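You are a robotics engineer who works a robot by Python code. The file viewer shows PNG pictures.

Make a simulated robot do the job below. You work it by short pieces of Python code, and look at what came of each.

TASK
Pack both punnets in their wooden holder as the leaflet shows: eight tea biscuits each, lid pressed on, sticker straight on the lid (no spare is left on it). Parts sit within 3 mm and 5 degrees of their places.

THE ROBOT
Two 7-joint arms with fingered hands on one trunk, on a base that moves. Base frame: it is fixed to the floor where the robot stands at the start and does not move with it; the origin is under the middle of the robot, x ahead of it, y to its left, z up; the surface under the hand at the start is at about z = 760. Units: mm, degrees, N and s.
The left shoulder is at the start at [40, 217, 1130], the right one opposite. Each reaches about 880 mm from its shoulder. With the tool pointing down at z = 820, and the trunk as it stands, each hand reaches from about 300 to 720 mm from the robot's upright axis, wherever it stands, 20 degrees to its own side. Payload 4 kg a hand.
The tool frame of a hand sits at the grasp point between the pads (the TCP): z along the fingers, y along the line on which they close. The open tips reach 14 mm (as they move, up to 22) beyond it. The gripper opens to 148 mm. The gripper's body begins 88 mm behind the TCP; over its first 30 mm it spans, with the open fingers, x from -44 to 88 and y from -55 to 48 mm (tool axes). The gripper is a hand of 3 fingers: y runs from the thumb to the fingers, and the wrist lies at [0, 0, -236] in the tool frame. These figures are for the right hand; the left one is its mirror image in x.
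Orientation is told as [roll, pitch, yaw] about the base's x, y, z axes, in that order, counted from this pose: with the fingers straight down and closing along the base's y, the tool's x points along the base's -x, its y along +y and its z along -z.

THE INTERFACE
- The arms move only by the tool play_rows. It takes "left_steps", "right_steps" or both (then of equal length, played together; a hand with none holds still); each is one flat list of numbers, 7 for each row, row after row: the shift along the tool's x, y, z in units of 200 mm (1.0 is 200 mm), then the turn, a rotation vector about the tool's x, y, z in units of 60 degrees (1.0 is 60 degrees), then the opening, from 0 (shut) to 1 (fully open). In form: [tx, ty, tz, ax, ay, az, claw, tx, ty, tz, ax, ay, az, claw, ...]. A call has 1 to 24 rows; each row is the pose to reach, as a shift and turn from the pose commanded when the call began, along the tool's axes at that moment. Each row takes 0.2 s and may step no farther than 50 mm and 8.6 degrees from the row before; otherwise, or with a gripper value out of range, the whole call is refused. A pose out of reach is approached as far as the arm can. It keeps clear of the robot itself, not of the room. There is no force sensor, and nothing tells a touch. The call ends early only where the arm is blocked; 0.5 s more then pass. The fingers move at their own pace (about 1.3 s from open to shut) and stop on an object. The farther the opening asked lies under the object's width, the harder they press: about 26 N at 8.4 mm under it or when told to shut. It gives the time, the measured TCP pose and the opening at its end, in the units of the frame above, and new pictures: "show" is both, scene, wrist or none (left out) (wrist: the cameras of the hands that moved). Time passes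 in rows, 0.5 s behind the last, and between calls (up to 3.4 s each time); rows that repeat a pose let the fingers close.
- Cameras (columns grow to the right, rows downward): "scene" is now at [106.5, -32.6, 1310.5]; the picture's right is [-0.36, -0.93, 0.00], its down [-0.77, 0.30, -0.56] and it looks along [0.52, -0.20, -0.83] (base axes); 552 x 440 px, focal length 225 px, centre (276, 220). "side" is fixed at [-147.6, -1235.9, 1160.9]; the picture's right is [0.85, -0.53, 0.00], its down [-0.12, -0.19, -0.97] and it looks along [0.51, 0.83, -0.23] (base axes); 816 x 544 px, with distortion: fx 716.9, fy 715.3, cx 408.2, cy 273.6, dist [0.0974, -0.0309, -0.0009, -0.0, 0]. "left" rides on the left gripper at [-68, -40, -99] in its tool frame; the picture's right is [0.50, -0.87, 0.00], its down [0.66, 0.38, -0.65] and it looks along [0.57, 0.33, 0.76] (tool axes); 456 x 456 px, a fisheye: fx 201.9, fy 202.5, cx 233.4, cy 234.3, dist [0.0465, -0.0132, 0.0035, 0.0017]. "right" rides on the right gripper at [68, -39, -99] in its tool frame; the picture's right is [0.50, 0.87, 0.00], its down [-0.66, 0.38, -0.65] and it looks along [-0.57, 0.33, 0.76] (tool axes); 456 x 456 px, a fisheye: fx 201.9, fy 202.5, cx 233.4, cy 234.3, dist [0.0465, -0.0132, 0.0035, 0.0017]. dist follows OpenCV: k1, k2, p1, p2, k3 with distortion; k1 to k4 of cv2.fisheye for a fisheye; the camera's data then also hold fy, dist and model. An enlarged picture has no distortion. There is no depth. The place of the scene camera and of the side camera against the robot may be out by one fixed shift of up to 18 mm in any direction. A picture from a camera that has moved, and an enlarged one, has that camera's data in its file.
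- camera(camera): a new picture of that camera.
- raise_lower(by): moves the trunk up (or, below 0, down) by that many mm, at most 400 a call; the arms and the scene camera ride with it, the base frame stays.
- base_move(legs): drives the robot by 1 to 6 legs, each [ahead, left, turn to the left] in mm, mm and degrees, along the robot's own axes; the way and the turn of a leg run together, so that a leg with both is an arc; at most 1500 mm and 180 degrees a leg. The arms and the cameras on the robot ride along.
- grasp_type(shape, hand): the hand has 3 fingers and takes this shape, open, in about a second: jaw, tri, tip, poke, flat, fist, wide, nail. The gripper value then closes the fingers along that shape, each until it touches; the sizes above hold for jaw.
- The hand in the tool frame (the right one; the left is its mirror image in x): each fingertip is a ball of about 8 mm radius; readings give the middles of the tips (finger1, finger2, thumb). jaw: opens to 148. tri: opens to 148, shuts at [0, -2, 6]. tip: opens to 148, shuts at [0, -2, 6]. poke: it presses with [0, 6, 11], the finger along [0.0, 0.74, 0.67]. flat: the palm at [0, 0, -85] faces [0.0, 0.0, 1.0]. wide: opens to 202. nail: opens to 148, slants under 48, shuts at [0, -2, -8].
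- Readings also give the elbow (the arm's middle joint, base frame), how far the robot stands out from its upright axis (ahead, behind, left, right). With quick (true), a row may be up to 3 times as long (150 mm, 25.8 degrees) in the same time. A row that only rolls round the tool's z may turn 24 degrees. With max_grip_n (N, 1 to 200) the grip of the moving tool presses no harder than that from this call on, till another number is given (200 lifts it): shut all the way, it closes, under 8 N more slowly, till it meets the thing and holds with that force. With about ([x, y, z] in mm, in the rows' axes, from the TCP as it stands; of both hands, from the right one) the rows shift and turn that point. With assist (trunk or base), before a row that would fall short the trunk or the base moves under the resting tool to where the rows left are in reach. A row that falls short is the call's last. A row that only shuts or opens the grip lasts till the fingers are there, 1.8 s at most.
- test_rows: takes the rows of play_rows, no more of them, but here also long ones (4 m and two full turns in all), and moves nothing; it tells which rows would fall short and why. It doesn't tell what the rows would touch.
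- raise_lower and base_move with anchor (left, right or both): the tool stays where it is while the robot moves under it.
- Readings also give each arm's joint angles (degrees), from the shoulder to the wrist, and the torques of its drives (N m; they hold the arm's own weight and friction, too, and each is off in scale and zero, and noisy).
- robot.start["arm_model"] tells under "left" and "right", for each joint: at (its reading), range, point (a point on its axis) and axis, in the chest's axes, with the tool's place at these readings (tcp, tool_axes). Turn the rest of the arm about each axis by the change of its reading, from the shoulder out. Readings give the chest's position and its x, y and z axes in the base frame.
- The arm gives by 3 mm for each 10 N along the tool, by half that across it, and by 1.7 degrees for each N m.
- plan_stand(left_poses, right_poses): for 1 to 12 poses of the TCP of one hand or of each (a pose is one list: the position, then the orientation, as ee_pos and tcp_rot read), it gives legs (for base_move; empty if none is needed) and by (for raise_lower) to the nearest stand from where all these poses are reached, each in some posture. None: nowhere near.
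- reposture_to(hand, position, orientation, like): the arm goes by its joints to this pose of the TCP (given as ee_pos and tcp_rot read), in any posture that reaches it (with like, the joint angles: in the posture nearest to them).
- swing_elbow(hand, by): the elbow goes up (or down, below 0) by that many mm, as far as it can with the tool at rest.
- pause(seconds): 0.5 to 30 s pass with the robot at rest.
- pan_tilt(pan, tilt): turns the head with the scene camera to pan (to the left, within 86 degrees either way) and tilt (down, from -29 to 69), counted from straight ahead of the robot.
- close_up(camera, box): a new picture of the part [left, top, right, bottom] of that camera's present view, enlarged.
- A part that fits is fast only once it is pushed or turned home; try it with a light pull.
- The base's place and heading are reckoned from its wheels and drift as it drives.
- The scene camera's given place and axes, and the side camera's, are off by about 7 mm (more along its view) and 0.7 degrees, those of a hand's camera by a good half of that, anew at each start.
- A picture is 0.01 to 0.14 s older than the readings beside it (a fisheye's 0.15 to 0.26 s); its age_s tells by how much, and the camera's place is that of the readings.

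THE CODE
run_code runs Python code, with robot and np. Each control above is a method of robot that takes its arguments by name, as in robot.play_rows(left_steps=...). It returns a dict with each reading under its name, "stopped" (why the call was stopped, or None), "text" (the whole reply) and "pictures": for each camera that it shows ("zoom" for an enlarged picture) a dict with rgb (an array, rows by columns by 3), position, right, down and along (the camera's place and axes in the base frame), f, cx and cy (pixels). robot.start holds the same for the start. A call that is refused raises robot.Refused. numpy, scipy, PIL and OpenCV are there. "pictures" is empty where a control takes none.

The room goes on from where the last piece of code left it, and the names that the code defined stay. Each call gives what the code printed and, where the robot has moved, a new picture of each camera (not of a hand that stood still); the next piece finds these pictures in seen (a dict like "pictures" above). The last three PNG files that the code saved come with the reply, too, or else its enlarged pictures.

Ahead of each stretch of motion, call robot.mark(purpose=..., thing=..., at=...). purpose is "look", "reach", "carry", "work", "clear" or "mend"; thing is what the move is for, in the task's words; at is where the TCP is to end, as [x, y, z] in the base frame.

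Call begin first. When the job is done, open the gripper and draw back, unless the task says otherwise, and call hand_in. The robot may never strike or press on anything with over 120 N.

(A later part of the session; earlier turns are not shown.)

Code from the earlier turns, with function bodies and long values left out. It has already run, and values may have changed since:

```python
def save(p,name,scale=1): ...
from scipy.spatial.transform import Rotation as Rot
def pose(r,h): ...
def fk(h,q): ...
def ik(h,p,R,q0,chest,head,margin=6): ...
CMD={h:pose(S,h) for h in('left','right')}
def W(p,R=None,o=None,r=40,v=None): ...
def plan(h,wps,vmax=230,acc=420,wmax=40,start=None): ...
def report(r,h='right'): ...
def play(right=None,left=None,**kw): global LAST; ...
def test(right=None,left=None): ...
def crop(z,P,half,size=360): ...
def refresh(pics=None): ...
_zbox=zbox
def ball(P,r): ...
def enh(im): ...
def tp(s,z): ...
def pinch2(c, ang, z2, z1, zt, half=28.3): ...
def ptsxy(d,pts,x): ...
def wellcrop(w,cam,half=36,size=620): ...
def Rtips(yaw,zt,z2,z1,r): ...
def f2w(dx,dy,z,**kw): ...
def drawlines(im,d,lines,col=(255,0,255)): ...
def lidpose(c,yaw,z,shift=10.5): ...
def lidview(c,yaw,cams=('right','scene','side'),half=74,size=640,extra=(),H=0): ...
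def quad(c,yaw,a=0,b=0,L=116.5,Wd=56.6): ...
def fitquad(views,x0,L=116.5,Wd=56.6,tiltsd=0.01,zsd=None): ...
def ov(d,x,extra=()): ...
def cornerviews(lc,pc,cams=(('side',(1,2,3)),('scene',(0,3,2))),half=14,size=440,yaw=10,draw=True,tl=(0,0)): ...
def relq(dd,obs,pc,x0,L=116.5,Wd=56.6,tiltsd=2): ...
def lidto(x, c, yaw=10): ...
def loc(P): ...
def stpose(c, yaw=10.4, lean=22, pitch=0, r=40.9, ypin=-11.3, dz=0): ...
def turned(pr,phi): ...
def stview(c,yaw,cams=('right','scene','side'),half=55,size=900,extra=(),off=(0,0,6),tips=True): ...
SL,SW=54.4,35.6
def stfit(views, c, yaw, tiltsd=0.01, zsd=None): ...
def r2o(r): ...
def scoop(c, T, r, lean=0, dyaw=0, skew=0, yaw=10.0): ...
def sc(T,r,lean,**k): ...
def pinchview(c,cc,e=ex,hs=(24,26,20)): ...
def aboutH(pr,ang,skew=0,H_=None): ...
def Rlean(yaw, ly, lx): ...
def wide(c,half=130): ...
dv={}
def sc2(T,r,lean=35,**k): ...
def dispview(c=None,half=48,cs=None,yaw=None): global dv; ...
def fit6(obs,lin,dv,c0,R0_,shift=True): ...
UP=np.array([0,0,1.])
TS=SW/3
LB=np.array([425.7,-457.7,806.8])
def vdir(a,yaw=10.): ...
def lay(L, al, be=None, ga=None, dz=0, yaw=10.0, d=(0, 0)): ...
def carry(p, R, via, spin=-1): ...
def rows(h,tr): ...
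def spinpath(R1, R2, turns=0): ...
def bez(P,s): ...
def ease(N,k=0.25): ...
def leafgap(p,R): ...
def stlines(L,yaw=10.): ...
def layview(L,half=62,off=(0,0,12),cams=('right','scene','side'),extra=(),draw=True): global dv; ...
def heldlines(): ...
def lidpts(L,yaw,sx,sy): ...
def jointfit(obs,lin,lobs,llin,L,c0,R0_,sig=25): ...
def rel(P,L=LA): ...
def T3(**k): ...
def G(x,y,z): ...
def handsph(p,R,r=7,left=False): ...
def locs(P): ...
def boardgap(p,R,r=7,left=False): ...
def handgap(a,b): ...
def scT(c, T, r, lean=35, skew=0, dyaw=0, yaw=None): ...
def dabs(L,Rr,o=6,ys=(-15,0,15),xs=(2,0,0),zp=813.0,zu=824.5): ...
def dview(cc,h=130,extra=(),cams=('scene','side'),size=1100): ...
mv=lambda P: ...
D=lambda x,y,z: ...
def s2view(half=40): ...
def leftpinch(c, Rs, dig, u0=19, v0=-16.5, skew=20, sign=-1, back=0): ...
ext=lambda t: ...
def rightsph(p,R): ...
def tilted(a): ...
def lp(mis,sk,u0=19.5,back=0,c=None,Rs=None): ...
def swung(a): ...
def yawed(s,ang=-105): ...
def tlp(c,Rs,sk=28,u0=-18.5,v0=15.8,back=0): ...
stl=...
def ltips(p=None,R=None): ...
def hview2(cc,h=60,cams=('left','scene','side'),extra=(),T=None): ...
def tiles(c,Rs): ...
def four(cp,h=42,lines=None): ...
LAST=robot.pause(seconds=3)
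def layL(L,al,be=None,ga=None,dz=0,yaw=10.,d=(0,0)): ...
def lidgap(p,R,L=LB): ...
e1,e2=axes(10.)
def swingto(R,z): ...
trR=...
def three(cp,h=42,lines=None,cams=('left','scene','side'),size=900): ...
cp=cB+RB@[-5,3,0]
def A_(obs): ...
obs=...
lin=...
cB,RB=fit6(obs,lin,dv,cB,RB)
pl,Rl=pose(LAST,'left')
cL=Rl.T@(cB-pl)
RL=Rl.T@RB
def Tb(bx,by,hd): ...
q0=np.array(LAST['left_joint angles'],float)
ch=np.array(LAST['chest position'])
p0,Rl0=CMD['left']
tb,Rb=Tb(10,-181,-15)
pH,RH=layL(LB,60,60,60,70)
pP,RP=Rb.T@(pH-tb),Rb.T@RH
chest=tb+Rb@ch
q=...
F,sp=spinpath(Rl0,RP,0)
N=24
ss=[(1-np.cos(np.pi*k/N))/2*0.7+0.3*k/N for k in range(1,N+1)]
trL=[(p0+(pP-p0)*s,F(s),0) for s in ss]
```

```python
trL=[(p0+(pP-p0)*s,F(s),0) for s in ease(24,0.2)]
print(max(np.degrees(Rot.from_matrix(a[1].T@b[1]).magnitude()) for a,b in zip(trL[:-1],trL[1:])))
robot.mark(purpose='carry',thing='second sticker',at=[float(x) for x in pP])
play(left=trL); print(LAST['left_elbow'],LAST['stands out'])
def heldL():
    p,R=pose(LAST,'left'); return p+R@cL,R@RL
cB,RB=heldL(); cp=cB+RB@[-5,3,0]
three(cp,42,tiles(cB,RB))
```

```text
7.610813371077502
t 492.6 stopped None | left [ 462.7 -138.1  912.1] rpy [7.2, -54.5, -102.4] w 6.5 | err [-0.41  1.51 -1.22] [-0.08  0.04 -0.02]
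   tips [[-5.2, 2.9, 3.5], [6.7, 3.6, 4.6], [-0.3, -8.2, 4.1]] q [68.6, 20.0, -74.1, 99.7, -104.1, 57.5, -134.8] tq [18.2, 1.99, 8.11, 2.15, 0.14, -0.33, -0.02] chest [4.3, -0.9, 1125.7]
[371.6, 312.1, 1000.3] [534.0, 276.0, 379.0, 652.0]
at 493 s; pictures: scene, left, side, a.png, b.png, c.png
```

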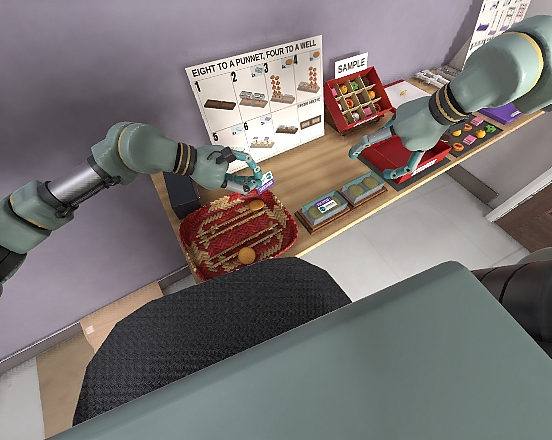

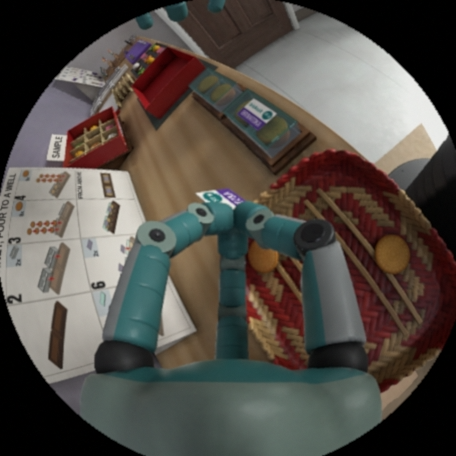

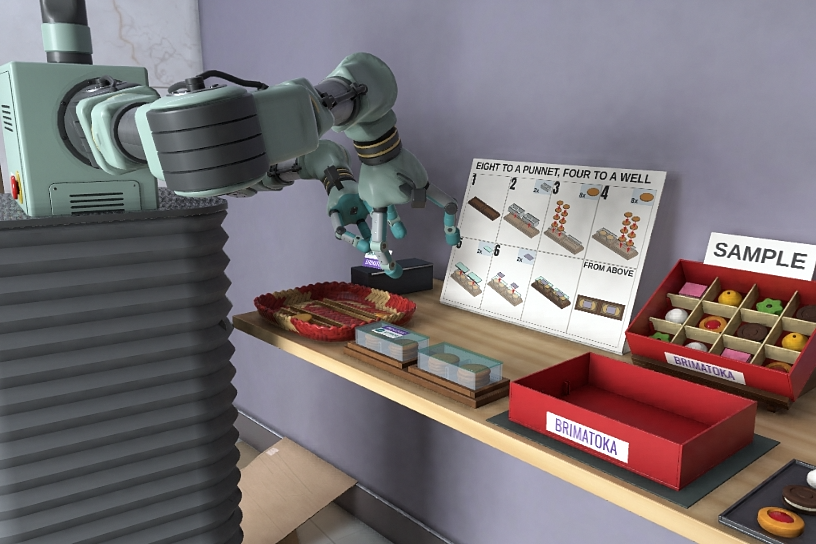

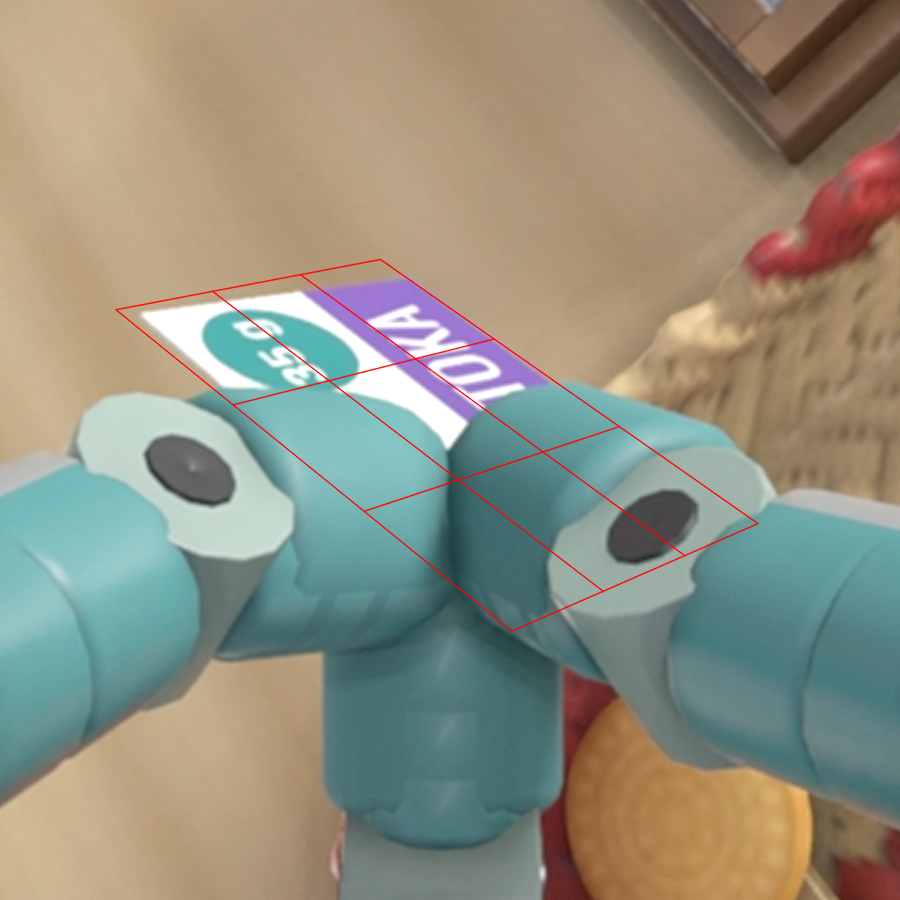

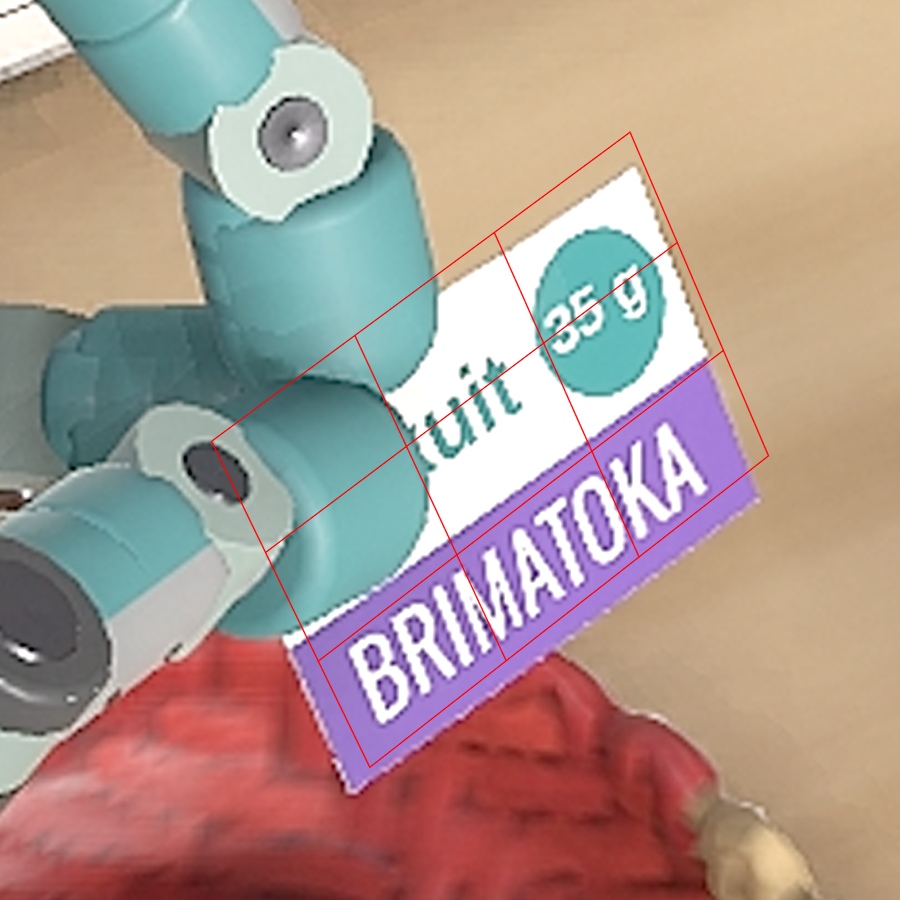

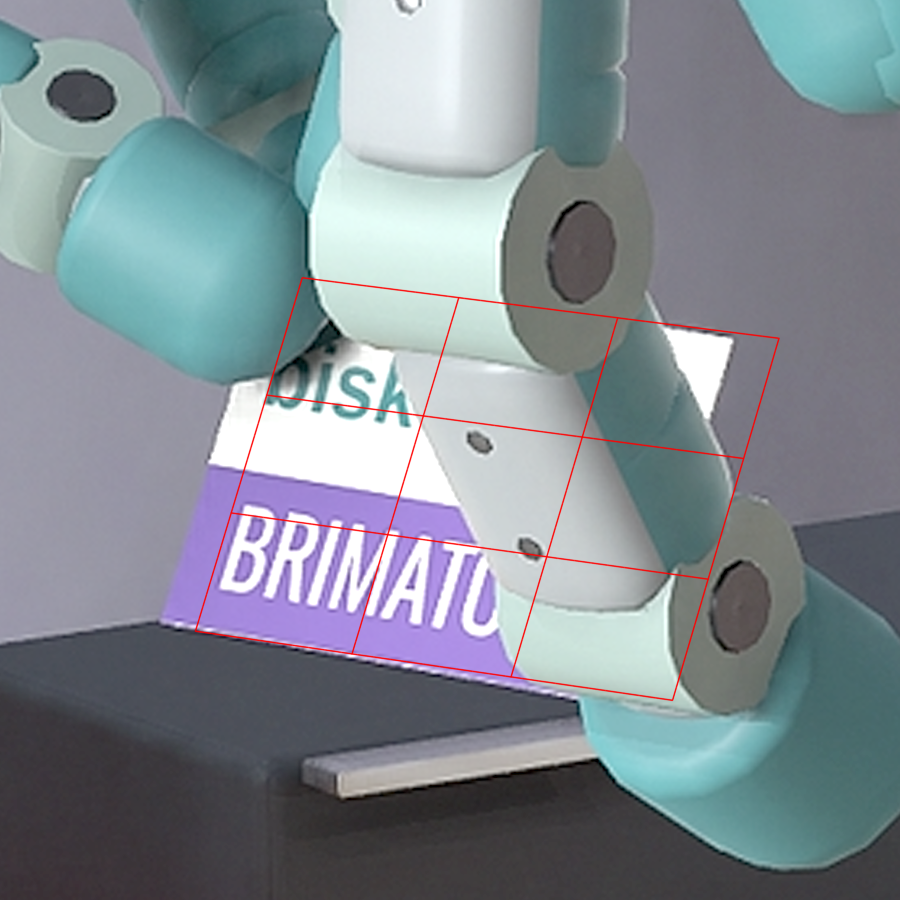

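```python
pre={h:pose(LAST,h) for h in('left','right')}; preC=dict(CMD); odo0=LAST['robot x, y, heading']
robot.mark(purpose='carry',thing='second sticker',at=[float(x) for x in pH])
LAST=robot.base_move(legs=[[26,-180,-15]]); print(LAST['text'][:300]); print(odo0,LAST['robot x, y, heading'])
for h in('left','right'):
    p,R=pose(LAST,h); dR=R@pre[h][1].T
    CMD[h]=(p+dR@(preC[h][0]-pre[h][0]),dR@preC[h][1]); report(LAST,h)
print(LAST['head pan, tilt'],LAST['stands out'])
```

```text
t: 494.6
left_ee_pos: [410.0, -436.2, 911.8]
left_tcp_rot: [7.4, -54.3, -117.7]
left_width: 6.5
left_shape: jaw
left_fingertips: [[-5.2, 2.9, 3.5], [6.7, 3.6, 4.6], [-0.3, -8.2, 4.1]]
left_joint angles: [68.8, 20.1, -74.2, 99.8, -104.3, 57.6, -134.7]
left_joint torques: [17.48, 2.24, 8.63, 2.13, 0.1
[2.5, -3.6, 0.1] [1.2, -182.8, -15.2]
t 494.6 stopped None | left [ 410.  -436.2  911.8] rpy [7.4, -54.3, -117.7] w 6.5 | err [ 0.    1.57 -1.22] [-0.06  0.06 -0.02]
   tips [[-5.2, 2.9, 3.5], [6.7, 3.6, 4.6], [-0.3, -8.2, 4.1]] q [68.8, 20.1, -74.2, 99.8, -104.3, 57.6, -134.7] tq [17.48, 2.24, 8.63, 2.13, 0.18, -0.39, 0.01] chest [3.5, -186.4, 1127.0]
t 494.6 stopped None | right [ 271.7 -670.8  963.1] rpy [-15.9, -23.8, 39.1] w 89.8 | err [-0.17 -1.4  -0.4 ] [ 0.35 -0.1   0.11]
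   tips [[44.2, 26.0, 6.3], [-46.7, 26.3, 6.0], [1.0, -53.5, 5.4]] q [105.4, 93.6, -94.2, 131.8, -118.1, 85.9, 53.5] tq [5.65, -4.94, 6.01, 0.22, -0.31, -0.3, -0.08] chest [3.5, -186.4, 1127.0]
[-21.0, 55.5] [533.0, 276.0, 378.0, 654.0]
at 495 s; pictures: scene, right, left, side
```

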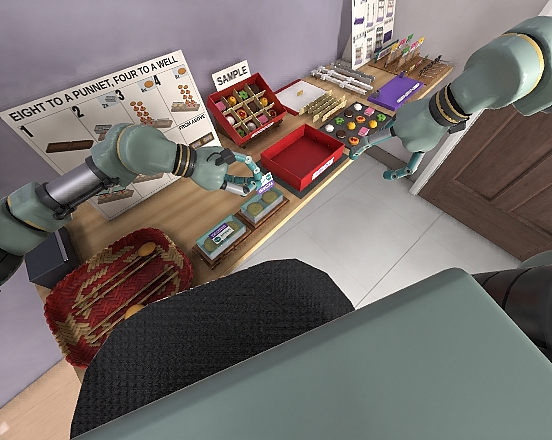

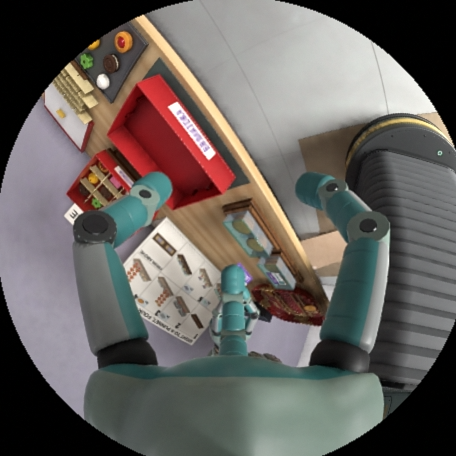

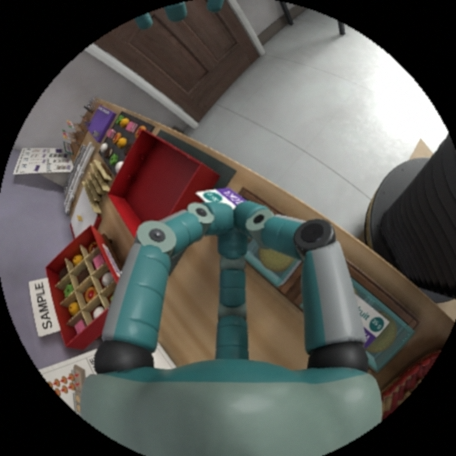

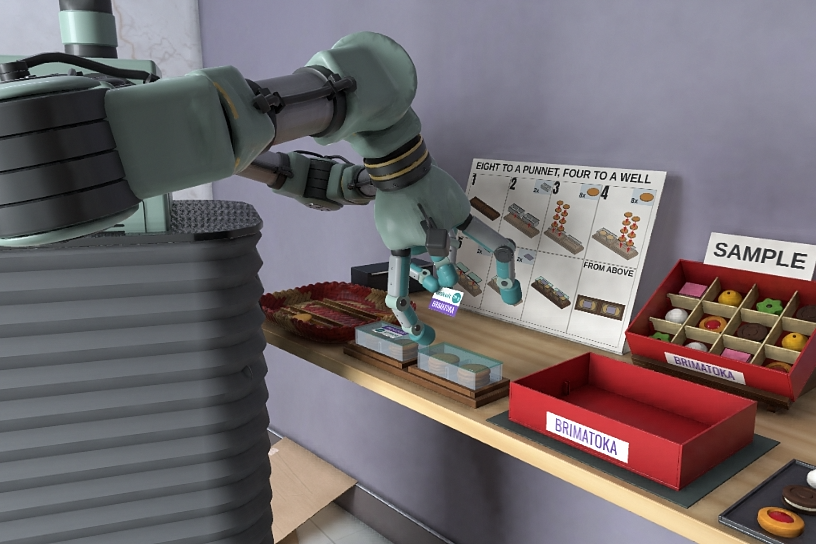

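```python
def layv(L,half=75,off=(0,0,20),cams=('scene','side','left'),extra=(),size=1100):
    for cam,n in zip(cams,'abcd'):
        refresh({cam:robot.camera(camera=cam)['pictures'][cam]})
        cc=L+off; z=_zbox(cam,ball(cc,half+10),3); d=crop(z,cc,half,size); dv[cam]=d; im=enh(d['rgb']).copy()
        im=drawlines(im,d,stlines(L),(255,255,0)); im=drawlines(im,d,list(extra),(255,0,0)); save(im,n+'.png')
cB,RB=heldL()
layv(LB,85,(0,0,40),('scene','side','right'),stl(cB,RB))
```

```text
at 495 s; pictures: a.png, b.png, c.png
```

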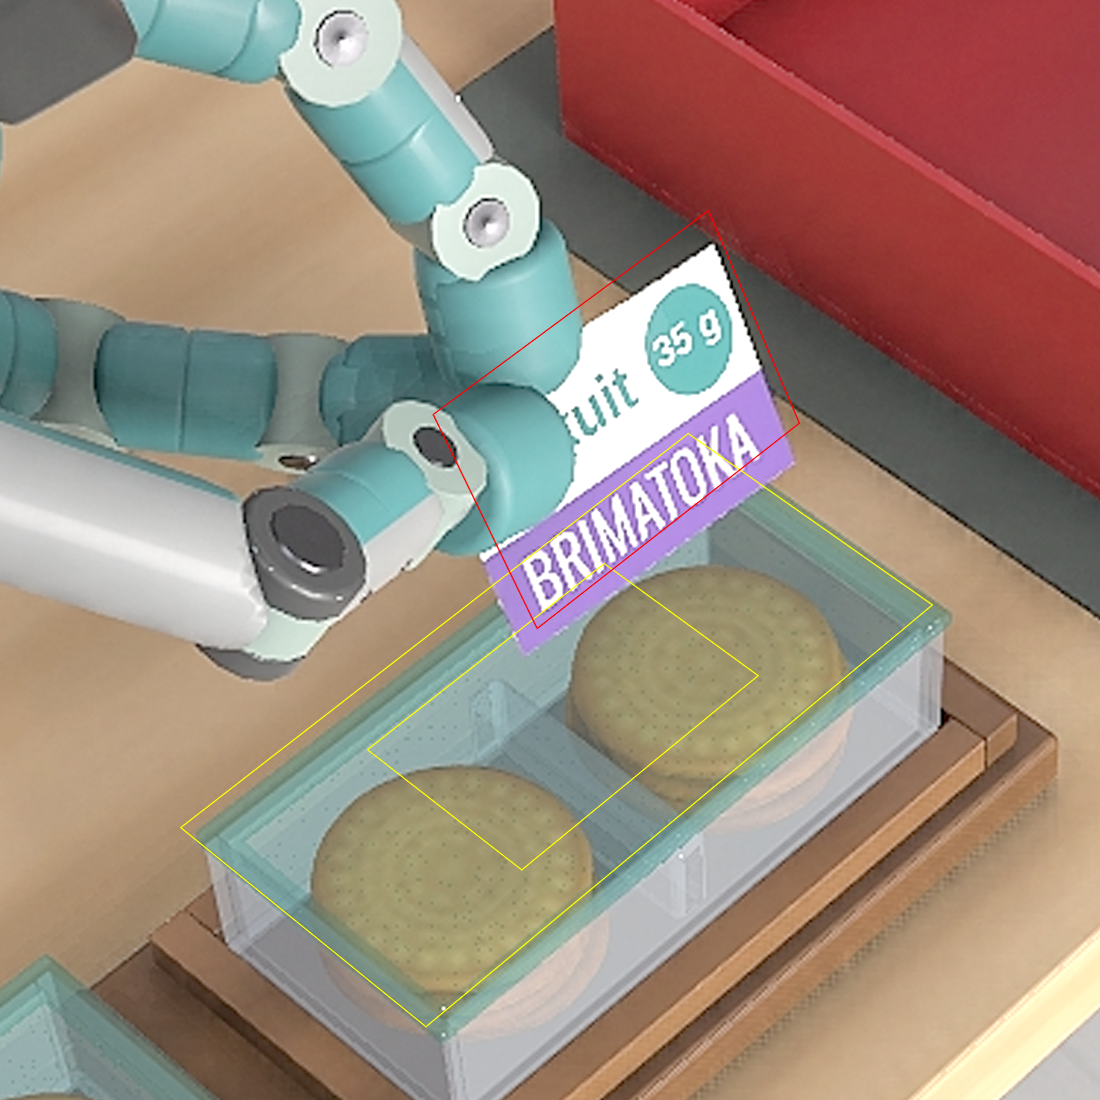

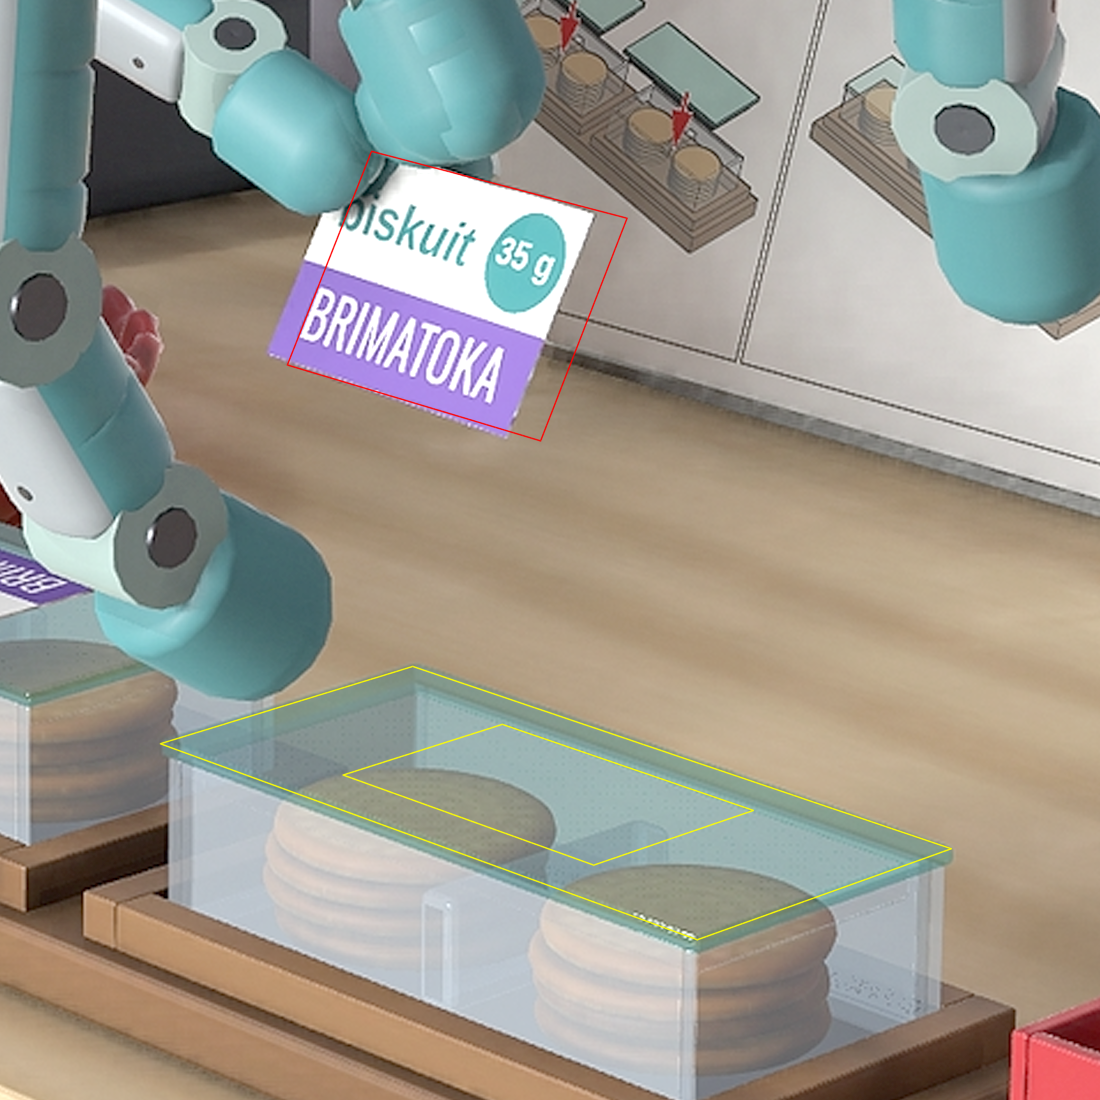

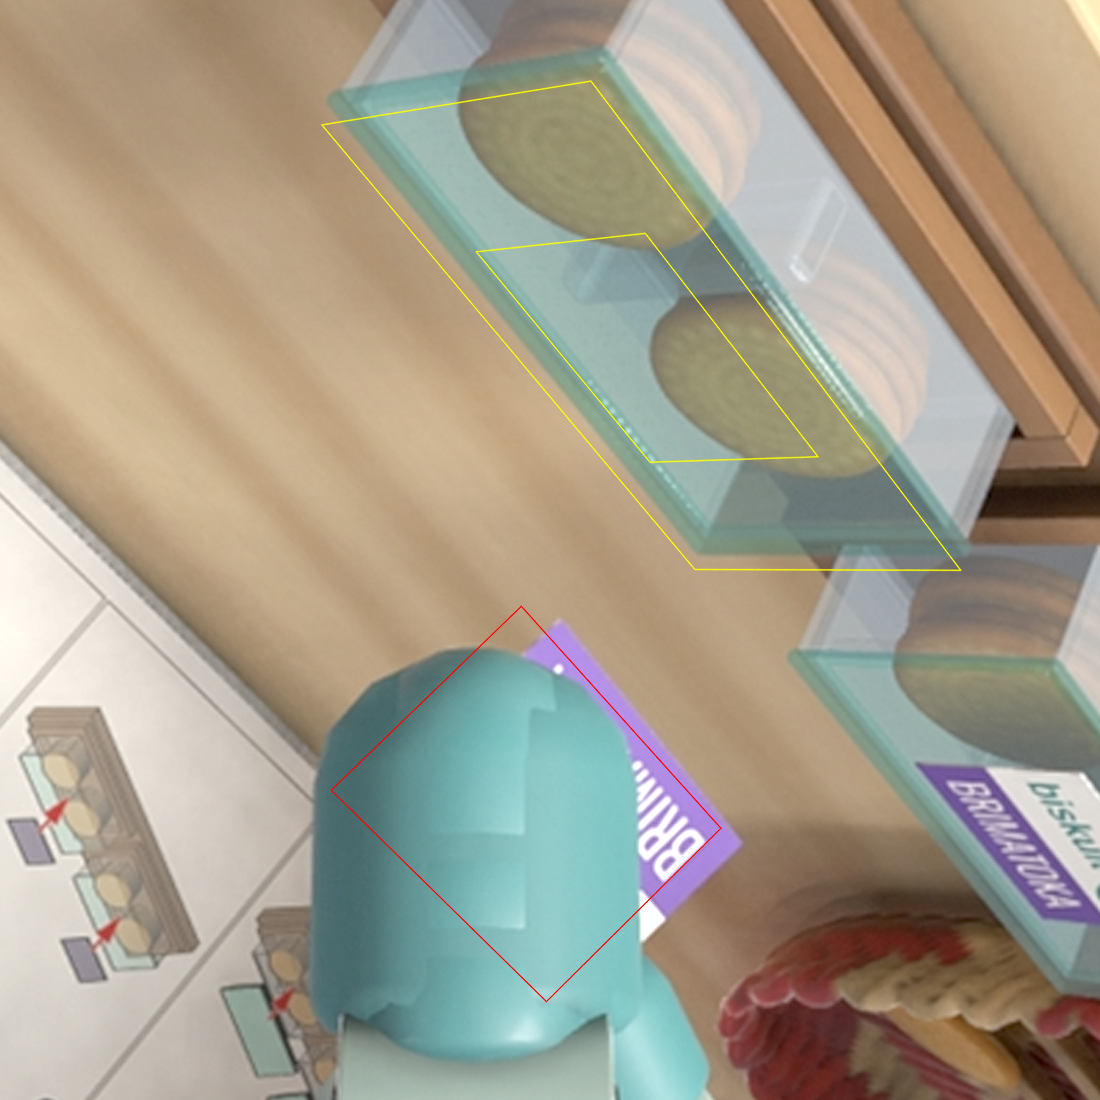

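```python
lobs=A_([('scene',(1,1),(196,837)),('scene',(-1,1),(442,1038)),('scene',(-1,-1),(950,612)),('side',(-1,1),(161,745)),('side',(1,1),(413,667)),('side',(1,-1),(953,851)),('side',(-1,-1),(697,941)),('right',(1,-1),(328,98)),('right',(-1,-1),(603,53)),('right',(1,1),(700,555)),('right',(-1,1),(967,555))])
obs=A_([('scene',(1,1),(713,243)),('scene',(1,-1),(795,463)),('scene',(-1,-1),(526,656)),('scene',(-1,None),(483,562)),('scene',(1,None),(762,372)),('side',(1,1),(594,213)),('side',(1,-1),(508,437)),('side',(-1,-1),(269,355)),('side',(-1,None),(303,262)),('side',(1,None),(546,340)),('right',(1,-1),(560,618)),('right',(-1,-1),(743,845)),('right',(-1,None),(665,918))])
c_,R_=jointfit(obs,[],lobs,[],LB,cB,RB)
def show(c_,R_):
    print('corners BL,BR,TR,TL',[rel(c_+R_@[a*SL/2,b*SW/2,0],LB) for a,b in((-1,-1),(1,-1),(1,1),(-1,1))])
    u,v=R_[:,0],R_[:,1]; print('u yaw',np.degrees(np.arctan2(u@e1,-u@e2)),'u slope',np.degrees(np.arcsin(u[2])),'alpha',np.degrees(np.arctan2(v[2],v@e1)))
show(cB,RB); show(c_,R_)
p,R=CMD['left']; print(R.T@(c_-p),R.T@R_, np.degrees(Rot.from_matrix(RB.T@R_).as_rotvec()))
print('tips',[np.round(R_.T@(t-c_),1) for t in ltips()])
```

```text
res [ 0.5  0.2  0.4 -0.8 -1.3 -0.2 -0.3  0.2 -0.1 -1.1  0.5  0.4 -0.5 -0.3 -1.5 -1.4 -0.4 -1.1 -0.3  0.1 -0.1 -0.9 -0.1 -1.4  0.9 -1.3  0.6  0.2  0.1 -0.2  0.1
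  1.6  0.7  0.5  1.1  0.8  0.1  0.4  0.4  0.7  0.4  2.7 -1.3  3.3  0.2 -1.4 -0.  -0.9  0.3 -0.7  0.7  0.4  0.1  0.1  0. ] vb -2.431787266000775 lid dyaw -0.17970278618044555 shifts ['right', 'scene', 'side'] [  6.82 -18.35  17.36  11.01   2.26   3.08]
corners BL,BR,TR,TL [array([-28.81,  28.74,  69.24]), array([-28.96, -25.66,  69.2 ]), array([-11.24, -25.73, 100.08]), array([-11.09,  28.67, 100.11])]
u yaw -0.16200400108816526 u slope -0.03489928285162026 alpha 60.141276624512315
corners BL,BR,TR,TL [array([-28.13,  34.71,  70.5 ]), array([-30.13, -19.63,  69.19]), array([-13.22, -21.01, 100.48]), array([-11.21,  33.33, 101.79])]
u yaw -2.113499370475321 u slope -1.3793794922966904 alpha 61.60976714478548
[ 6.54 -0.82 26.49] [[-0.46 -0.56 -0.69]
 [ 0.49  0.49 -0.72]
 [ 0.74 -0.67  0.05]] [ 1.44 -1.05 -2.12]
tips [array([-11.4,  22.8,   3.5]), array([-15.7,  15.7,  -5.2]), array([-18.7,  14.2,   8.1])]
at 495 s; pictures: none, as the robot has not moved
```

```python
def sethand(c_,R_):
    global cL,RL
    p,R=CMD['left']; cL=R.T@(c_-p); RL=R.T@R_
def heldC():
    p,R=CMD['left']; return p+R@cL,R@RL
sethand(c_,R_)
q,Rq=layL(LB,61,61,61,6); tr=plan('left',[W(q,Rq,0)],vmax=70,acc=120); test(left=tr)
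robot.mark(purpose='carry',thing='second sticker',at=[float(x) for x in q])
play(left=tr)
cB,RB=heldC(); layv(LB,70,(0,0,12),('scene','side','right'),stl(cB,RB))
```

```text
8 rows: every row is in reach
left fingertips at the last pose, as now bent (base frame): [[424.0, -446.0, 850.0], [426.0, -441.0, 841.0], [415.0, -440.0, 845.0]]
t 496.6 stopped None | left [ 422.1 -438.3  848. ] rpy [7.5, -55.7, -115.7] w 6.5 | err [ 0.1   3.49 -1.43] [ 0.1   0.3  -0.07]
   tips [[-5.2, 2.9, 3.5], [6.7, 3.6, 4.6], [-0.3, -8.2, 4.1]] q [62.0, 19.5, -75.6, 94.5, -104.5, 51.9, -139.8] tq [17.46, 0.73, 7.41, 2.02, 0.0, -0.46, -0.1] chest [5.6, -185.3, 1126.7]
at 497 s; pictures: scene, left, side, a.png, b.png, c.png
```

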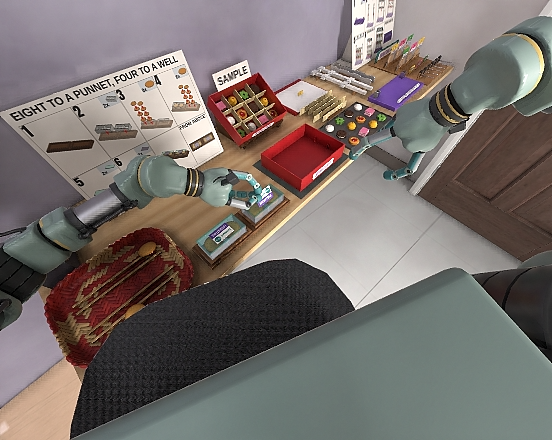

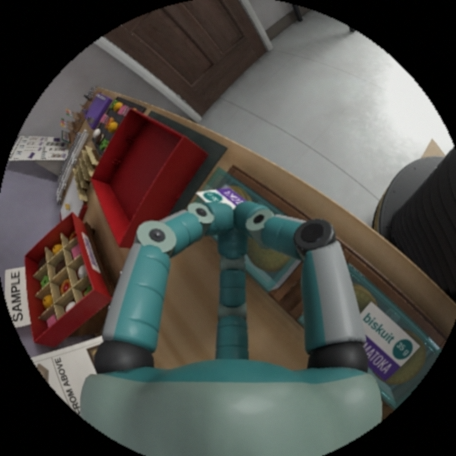

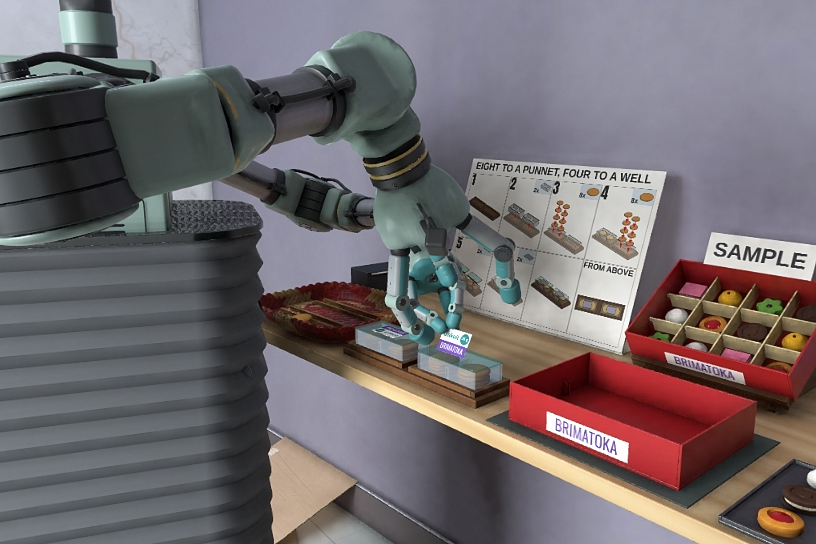

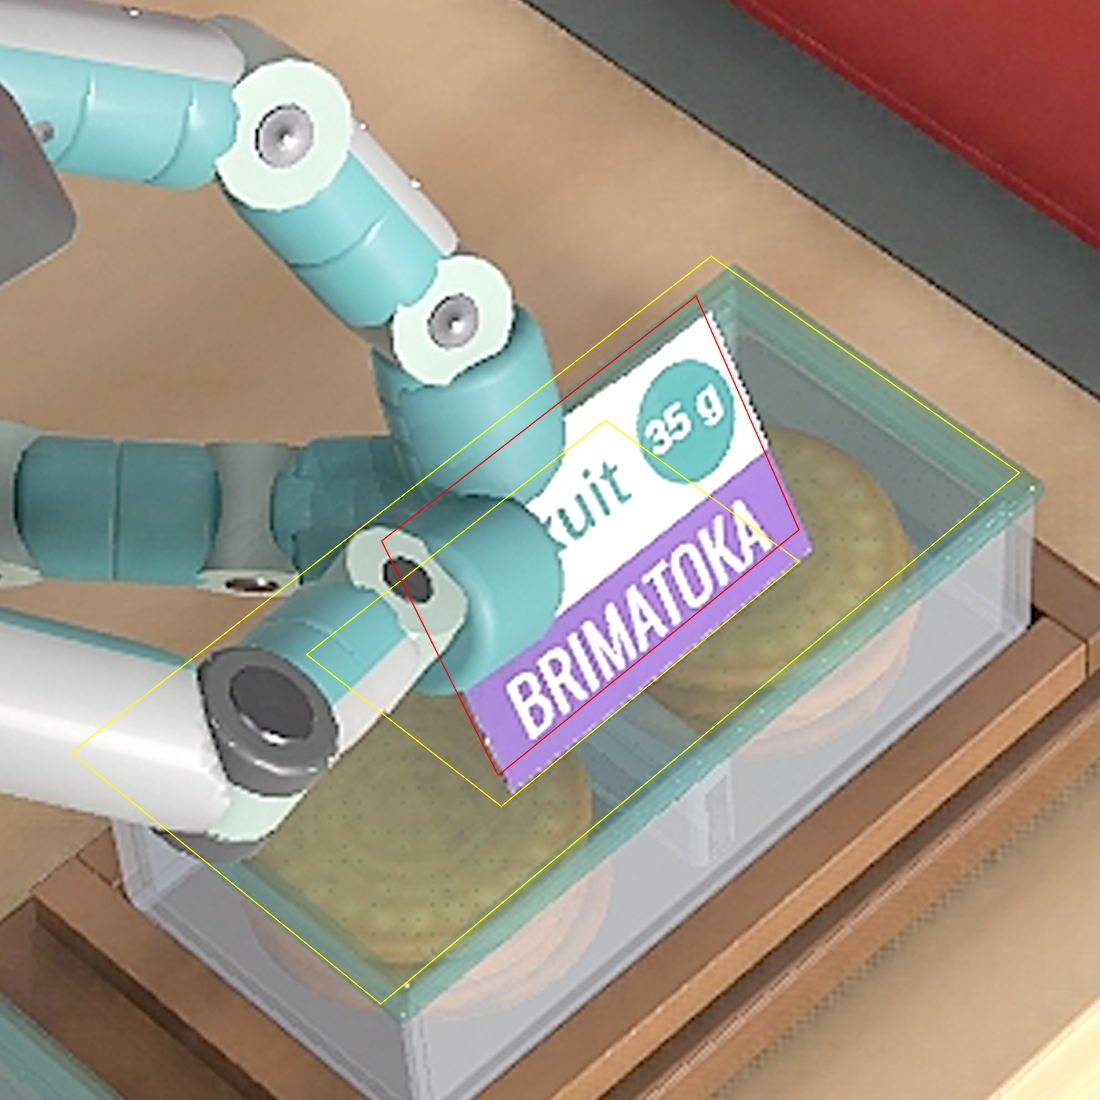

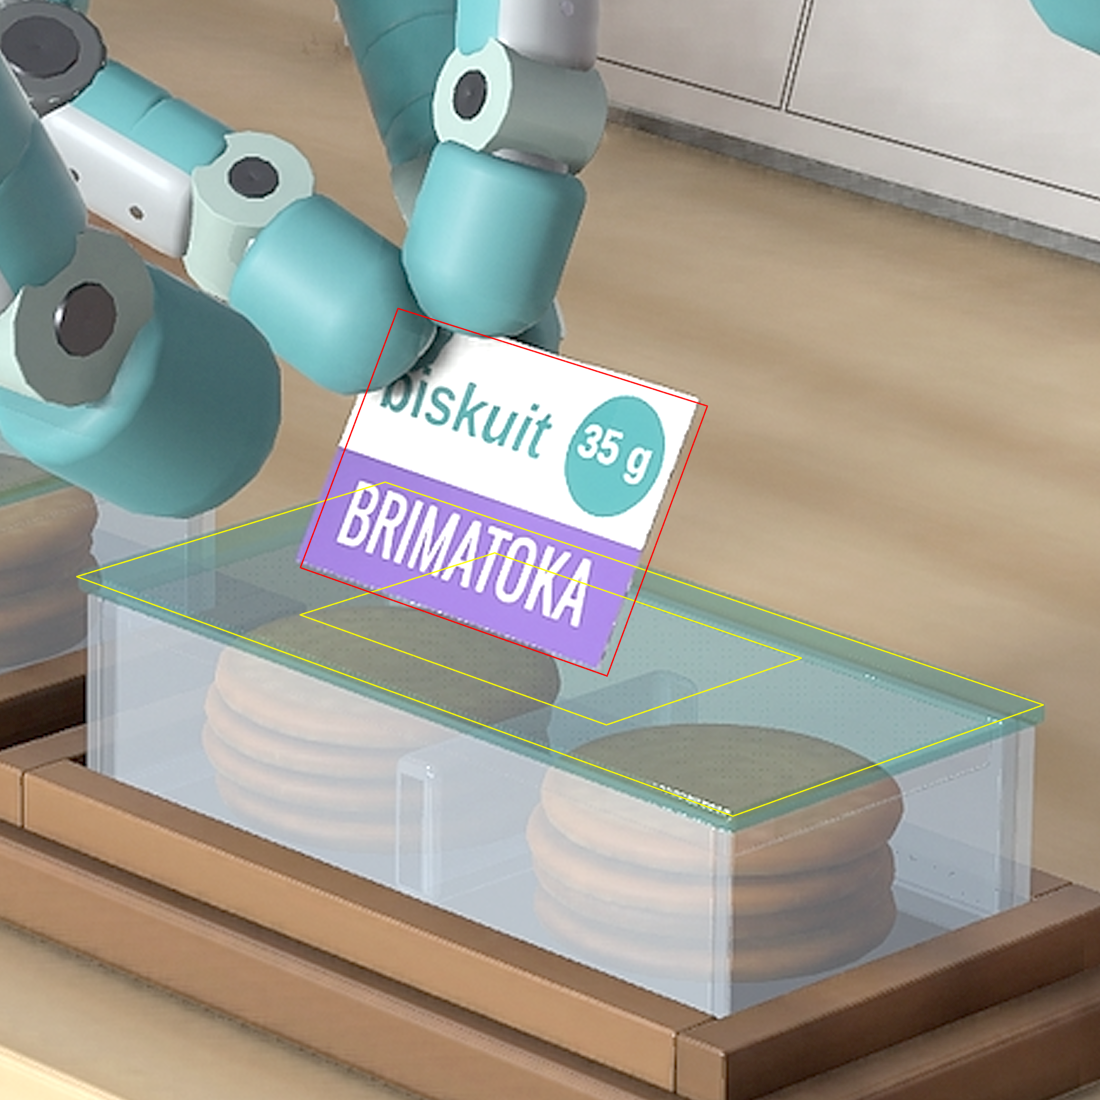

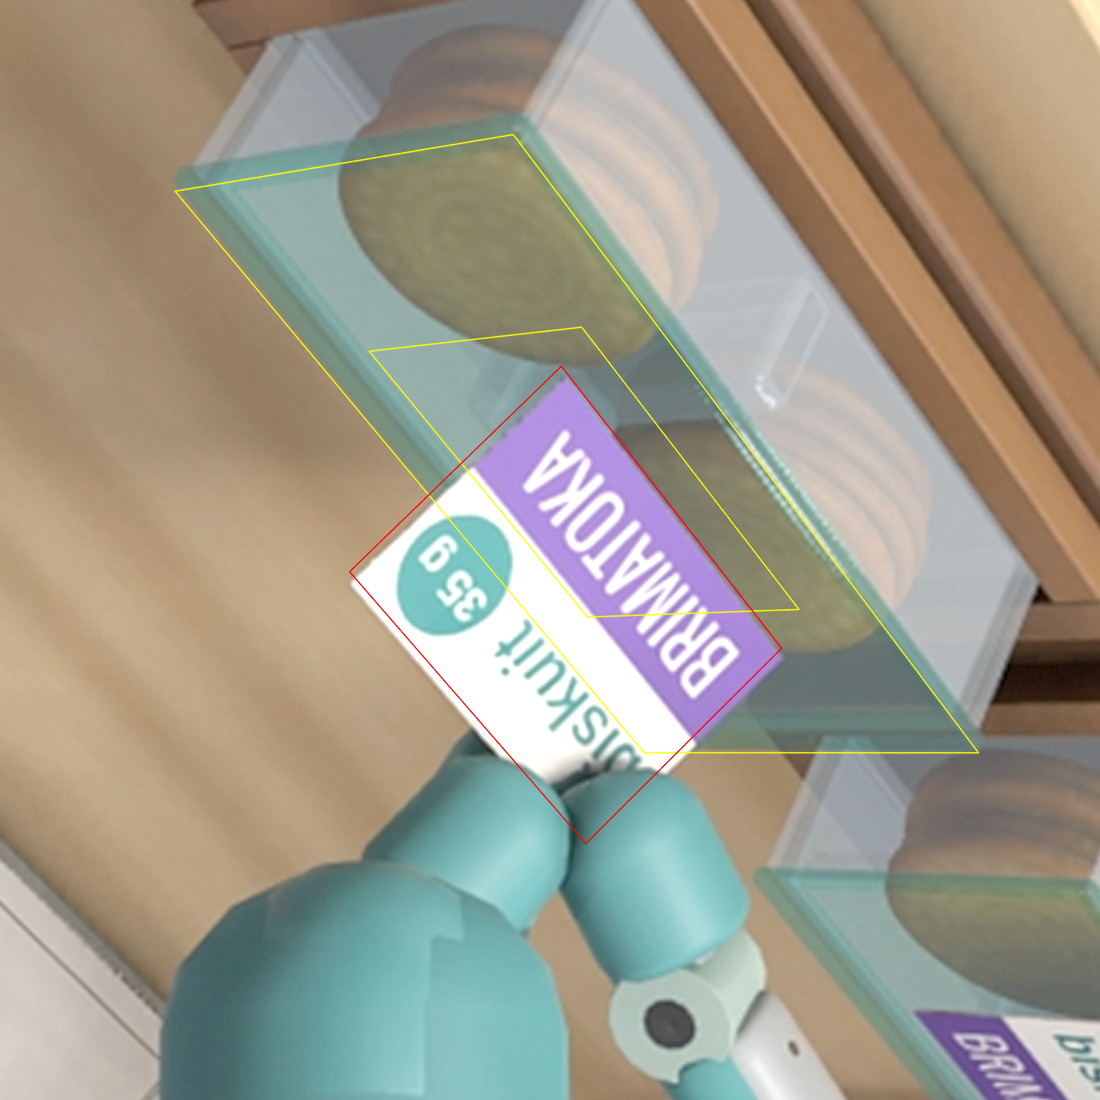

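```python
lobs=A_([('scene',(1,-1),(733,264)),('scene',(-1,1),(402,1017)),('scene',(-1,-1),(1043,484)),('side',(-1,1),(79,579)),('side',(1,-1),(1044,707)),('side',(-1,-1),(733,818)),('right',(1,-1),(175,181)),('right',(-1,-1),(521,128)),('right',(-1,1),(983,745))])
llin=A_([('side',(-1,1),(1,1),(290,513)),('side',(1,1),(1,-1),(640,569))])
obs=A_([('scene',(1,1),(709,310)),('scene',(1,-1),(811,550)),('scene',(-1,-1),(513,796)),('scene',(1,None),(770,453)),('side',(1,1),(699,398)),('side',(1,-1),(601,672)),('side',(-1,-1),(296,563)),('side',(-1,None),(337,446)),('side',(1,None),(643,550)),('right',(1,-1),(566,375)),('right',(-1,-1),(785,656)),('right',(-1,None),(697,742)),('right',(1,1),(350,582)),('right',(1,None),(472,466))])
c_,R_=jointfit(obs,[],lobs,llin,LB,cB,RB); show(c_,R_)
print('tips',[np.round(R_.T@(t-c_),1) for t in ltips()])
sethand(c_,R_)
for s in ((61,61,61,0),(61,50,46,0),(63,38,29,0),(69,23,9,0),(73,11,1,0),(77,11,1,0),(75,3,0,0),(80,3,0,0),(86,3,0,0)):
    p,R=layL(LB,*s); print(s,np.round(p,1),lidgap(p+[0.5,4,-1],R)[0])
```

```text
res [ 0.   0.9  0.4 -1.  -1.  -1.  -0.8 -2.3  0.3  0.4 -0.4 -1.  -0.6 -0.7 -0.   0.3  0.3  0.1  0.  -0.2  0.1 -0.2  1.  -0.5  1.5 -0.7  0.6 -0.6  0.9  2.1  0.4
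  0.2  0.   1.1 -0.  -0.1  0.3  0.2  0.2  0.2  0.3  1.3 -2.1  0.3 -1.6  0.7 -0.4 -0.3  0.  -0.2  0.9  0.6  0.1  0.1  0.2] vb -2.171810097704392 lid dyaw -0.12661666178870945 shifts ['right', 'scene', 'side'] [ 0.4  -5.94 23.4  13.79  1.89  2.33]
corners BL,BR,TR,TL [array([-17.23,  28.95,   7.34]), array([-17.3 , -25.45,   7.33]), array([ -0.08, -25.48,  38.49]), array([-0.01, 28.92, 38.49])]
u yaw -0.07511091353770936 u slope -0.006932745456905107 alpha 61.066512301579344
tips [array([-11.6,  22.1,   3.1]), array([-15.9,  15. ,  -5.5]), array([-18.8,  13.5,   7.8])]
(61, 61, 61, 0) [ 421.8 -443.6  842.9] (np.float64(12.9), 21)
(61, 50, 46, 0) [ 426.1 -442.8  839.7] (np.float64(9.7), 21)
(63, 38, 29, 0) [ 429.4 -442.2  835.3] (np.float64(6.1), 21)
(69, 23, 9, 0) [ 430.7 -442.   829.2] (np.float64(2.4), 21)
(73, 11, 1, 0) [ 430.5 -442.   825.3] (np.float64(0.0), 20)
(77, 11, 1, 0) [ 429.5 -442.2  825.4] (np.float64(1.1), 17)
(75, 3, 0, 0) [ 430.2 -442.1  823.5] (np.float64(-1.1), 20)
(80, 3, 0, 0) [ 428.9 -442.3  823.5] (np.float64(-0.5), 17)
(86, 3, 0, 0) [ 427.3 -442.6  823.5] (np.float64(-0.9), 34)
at 497 s; pictures: none, as the robot has not moved
```

```python
arc=[(61,61,61,3.5),(61,61,61,1),(61,59,58,0),(61,55,52,0),(61,50,46,0),(62,44,38,0),(63,38,29,0),(66,30,18,0),(69,23,9,0),(72,18,4,0),(73,16,3,0)]
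tr=[layL(LB,*s)+(0,) for s in arc]; test(left=tr)
robot.mark(purpose='carry',thing='second sticker',at=[float(x) for x in tr[-1][0]])
play(left=tr)
def bent(L,al,be,ga,dz=0,d=(0,0)):
    vv=lambda t: np.cos(np.radians(t))*e1+np.sin(np.radians(t))*UP
    P=[L-SW/2*e1+UP*(0.8+dz)+d[0]*e1+d[1]*e2]
    for t in (ga,be,al): P.append(P[-1]+TS*vv(t))
    return [np.array([p+SL/2*e2 for p in P]+[p-SL/2*e2 for p in P[::-1]]+[P[0]+SL/2*e2])]
layv(LB,70,(0,0,8),('scene','side','right'),bent(LB,73,16,3))
```

```text
11 rows: every row is in reach
left fingertips at the last pose, as now bent (base frame): [[432.0, -447.0, 827.0], [436.0, -441.0, 819.0], [424.0, -440.0, 821.0]]
t 499.4 stopped None | left [ 431.2 -439.9  825.9] rpy [22.4, -47.8, -127.7] w 6.5 | err [ 0.91  2.18 -0.81] [-0.08  0.1  -0.38]
   tips [[-5.2, 2.9, 3.5], [6.7, 3.6, 4.6], [-0.3, -8.2, 4.1]] q [63.1, 19.4, -80.3, 97.2, -118.2, 49.1, -134.6] tq [17.95, 0.31, 7.41, 1.68, -0.05, -0.38, -0.13] chest [5.5, -185.3, 1126.7]
at 499 s; pictures: scene, left, side, a.png, b.png, c.png
```

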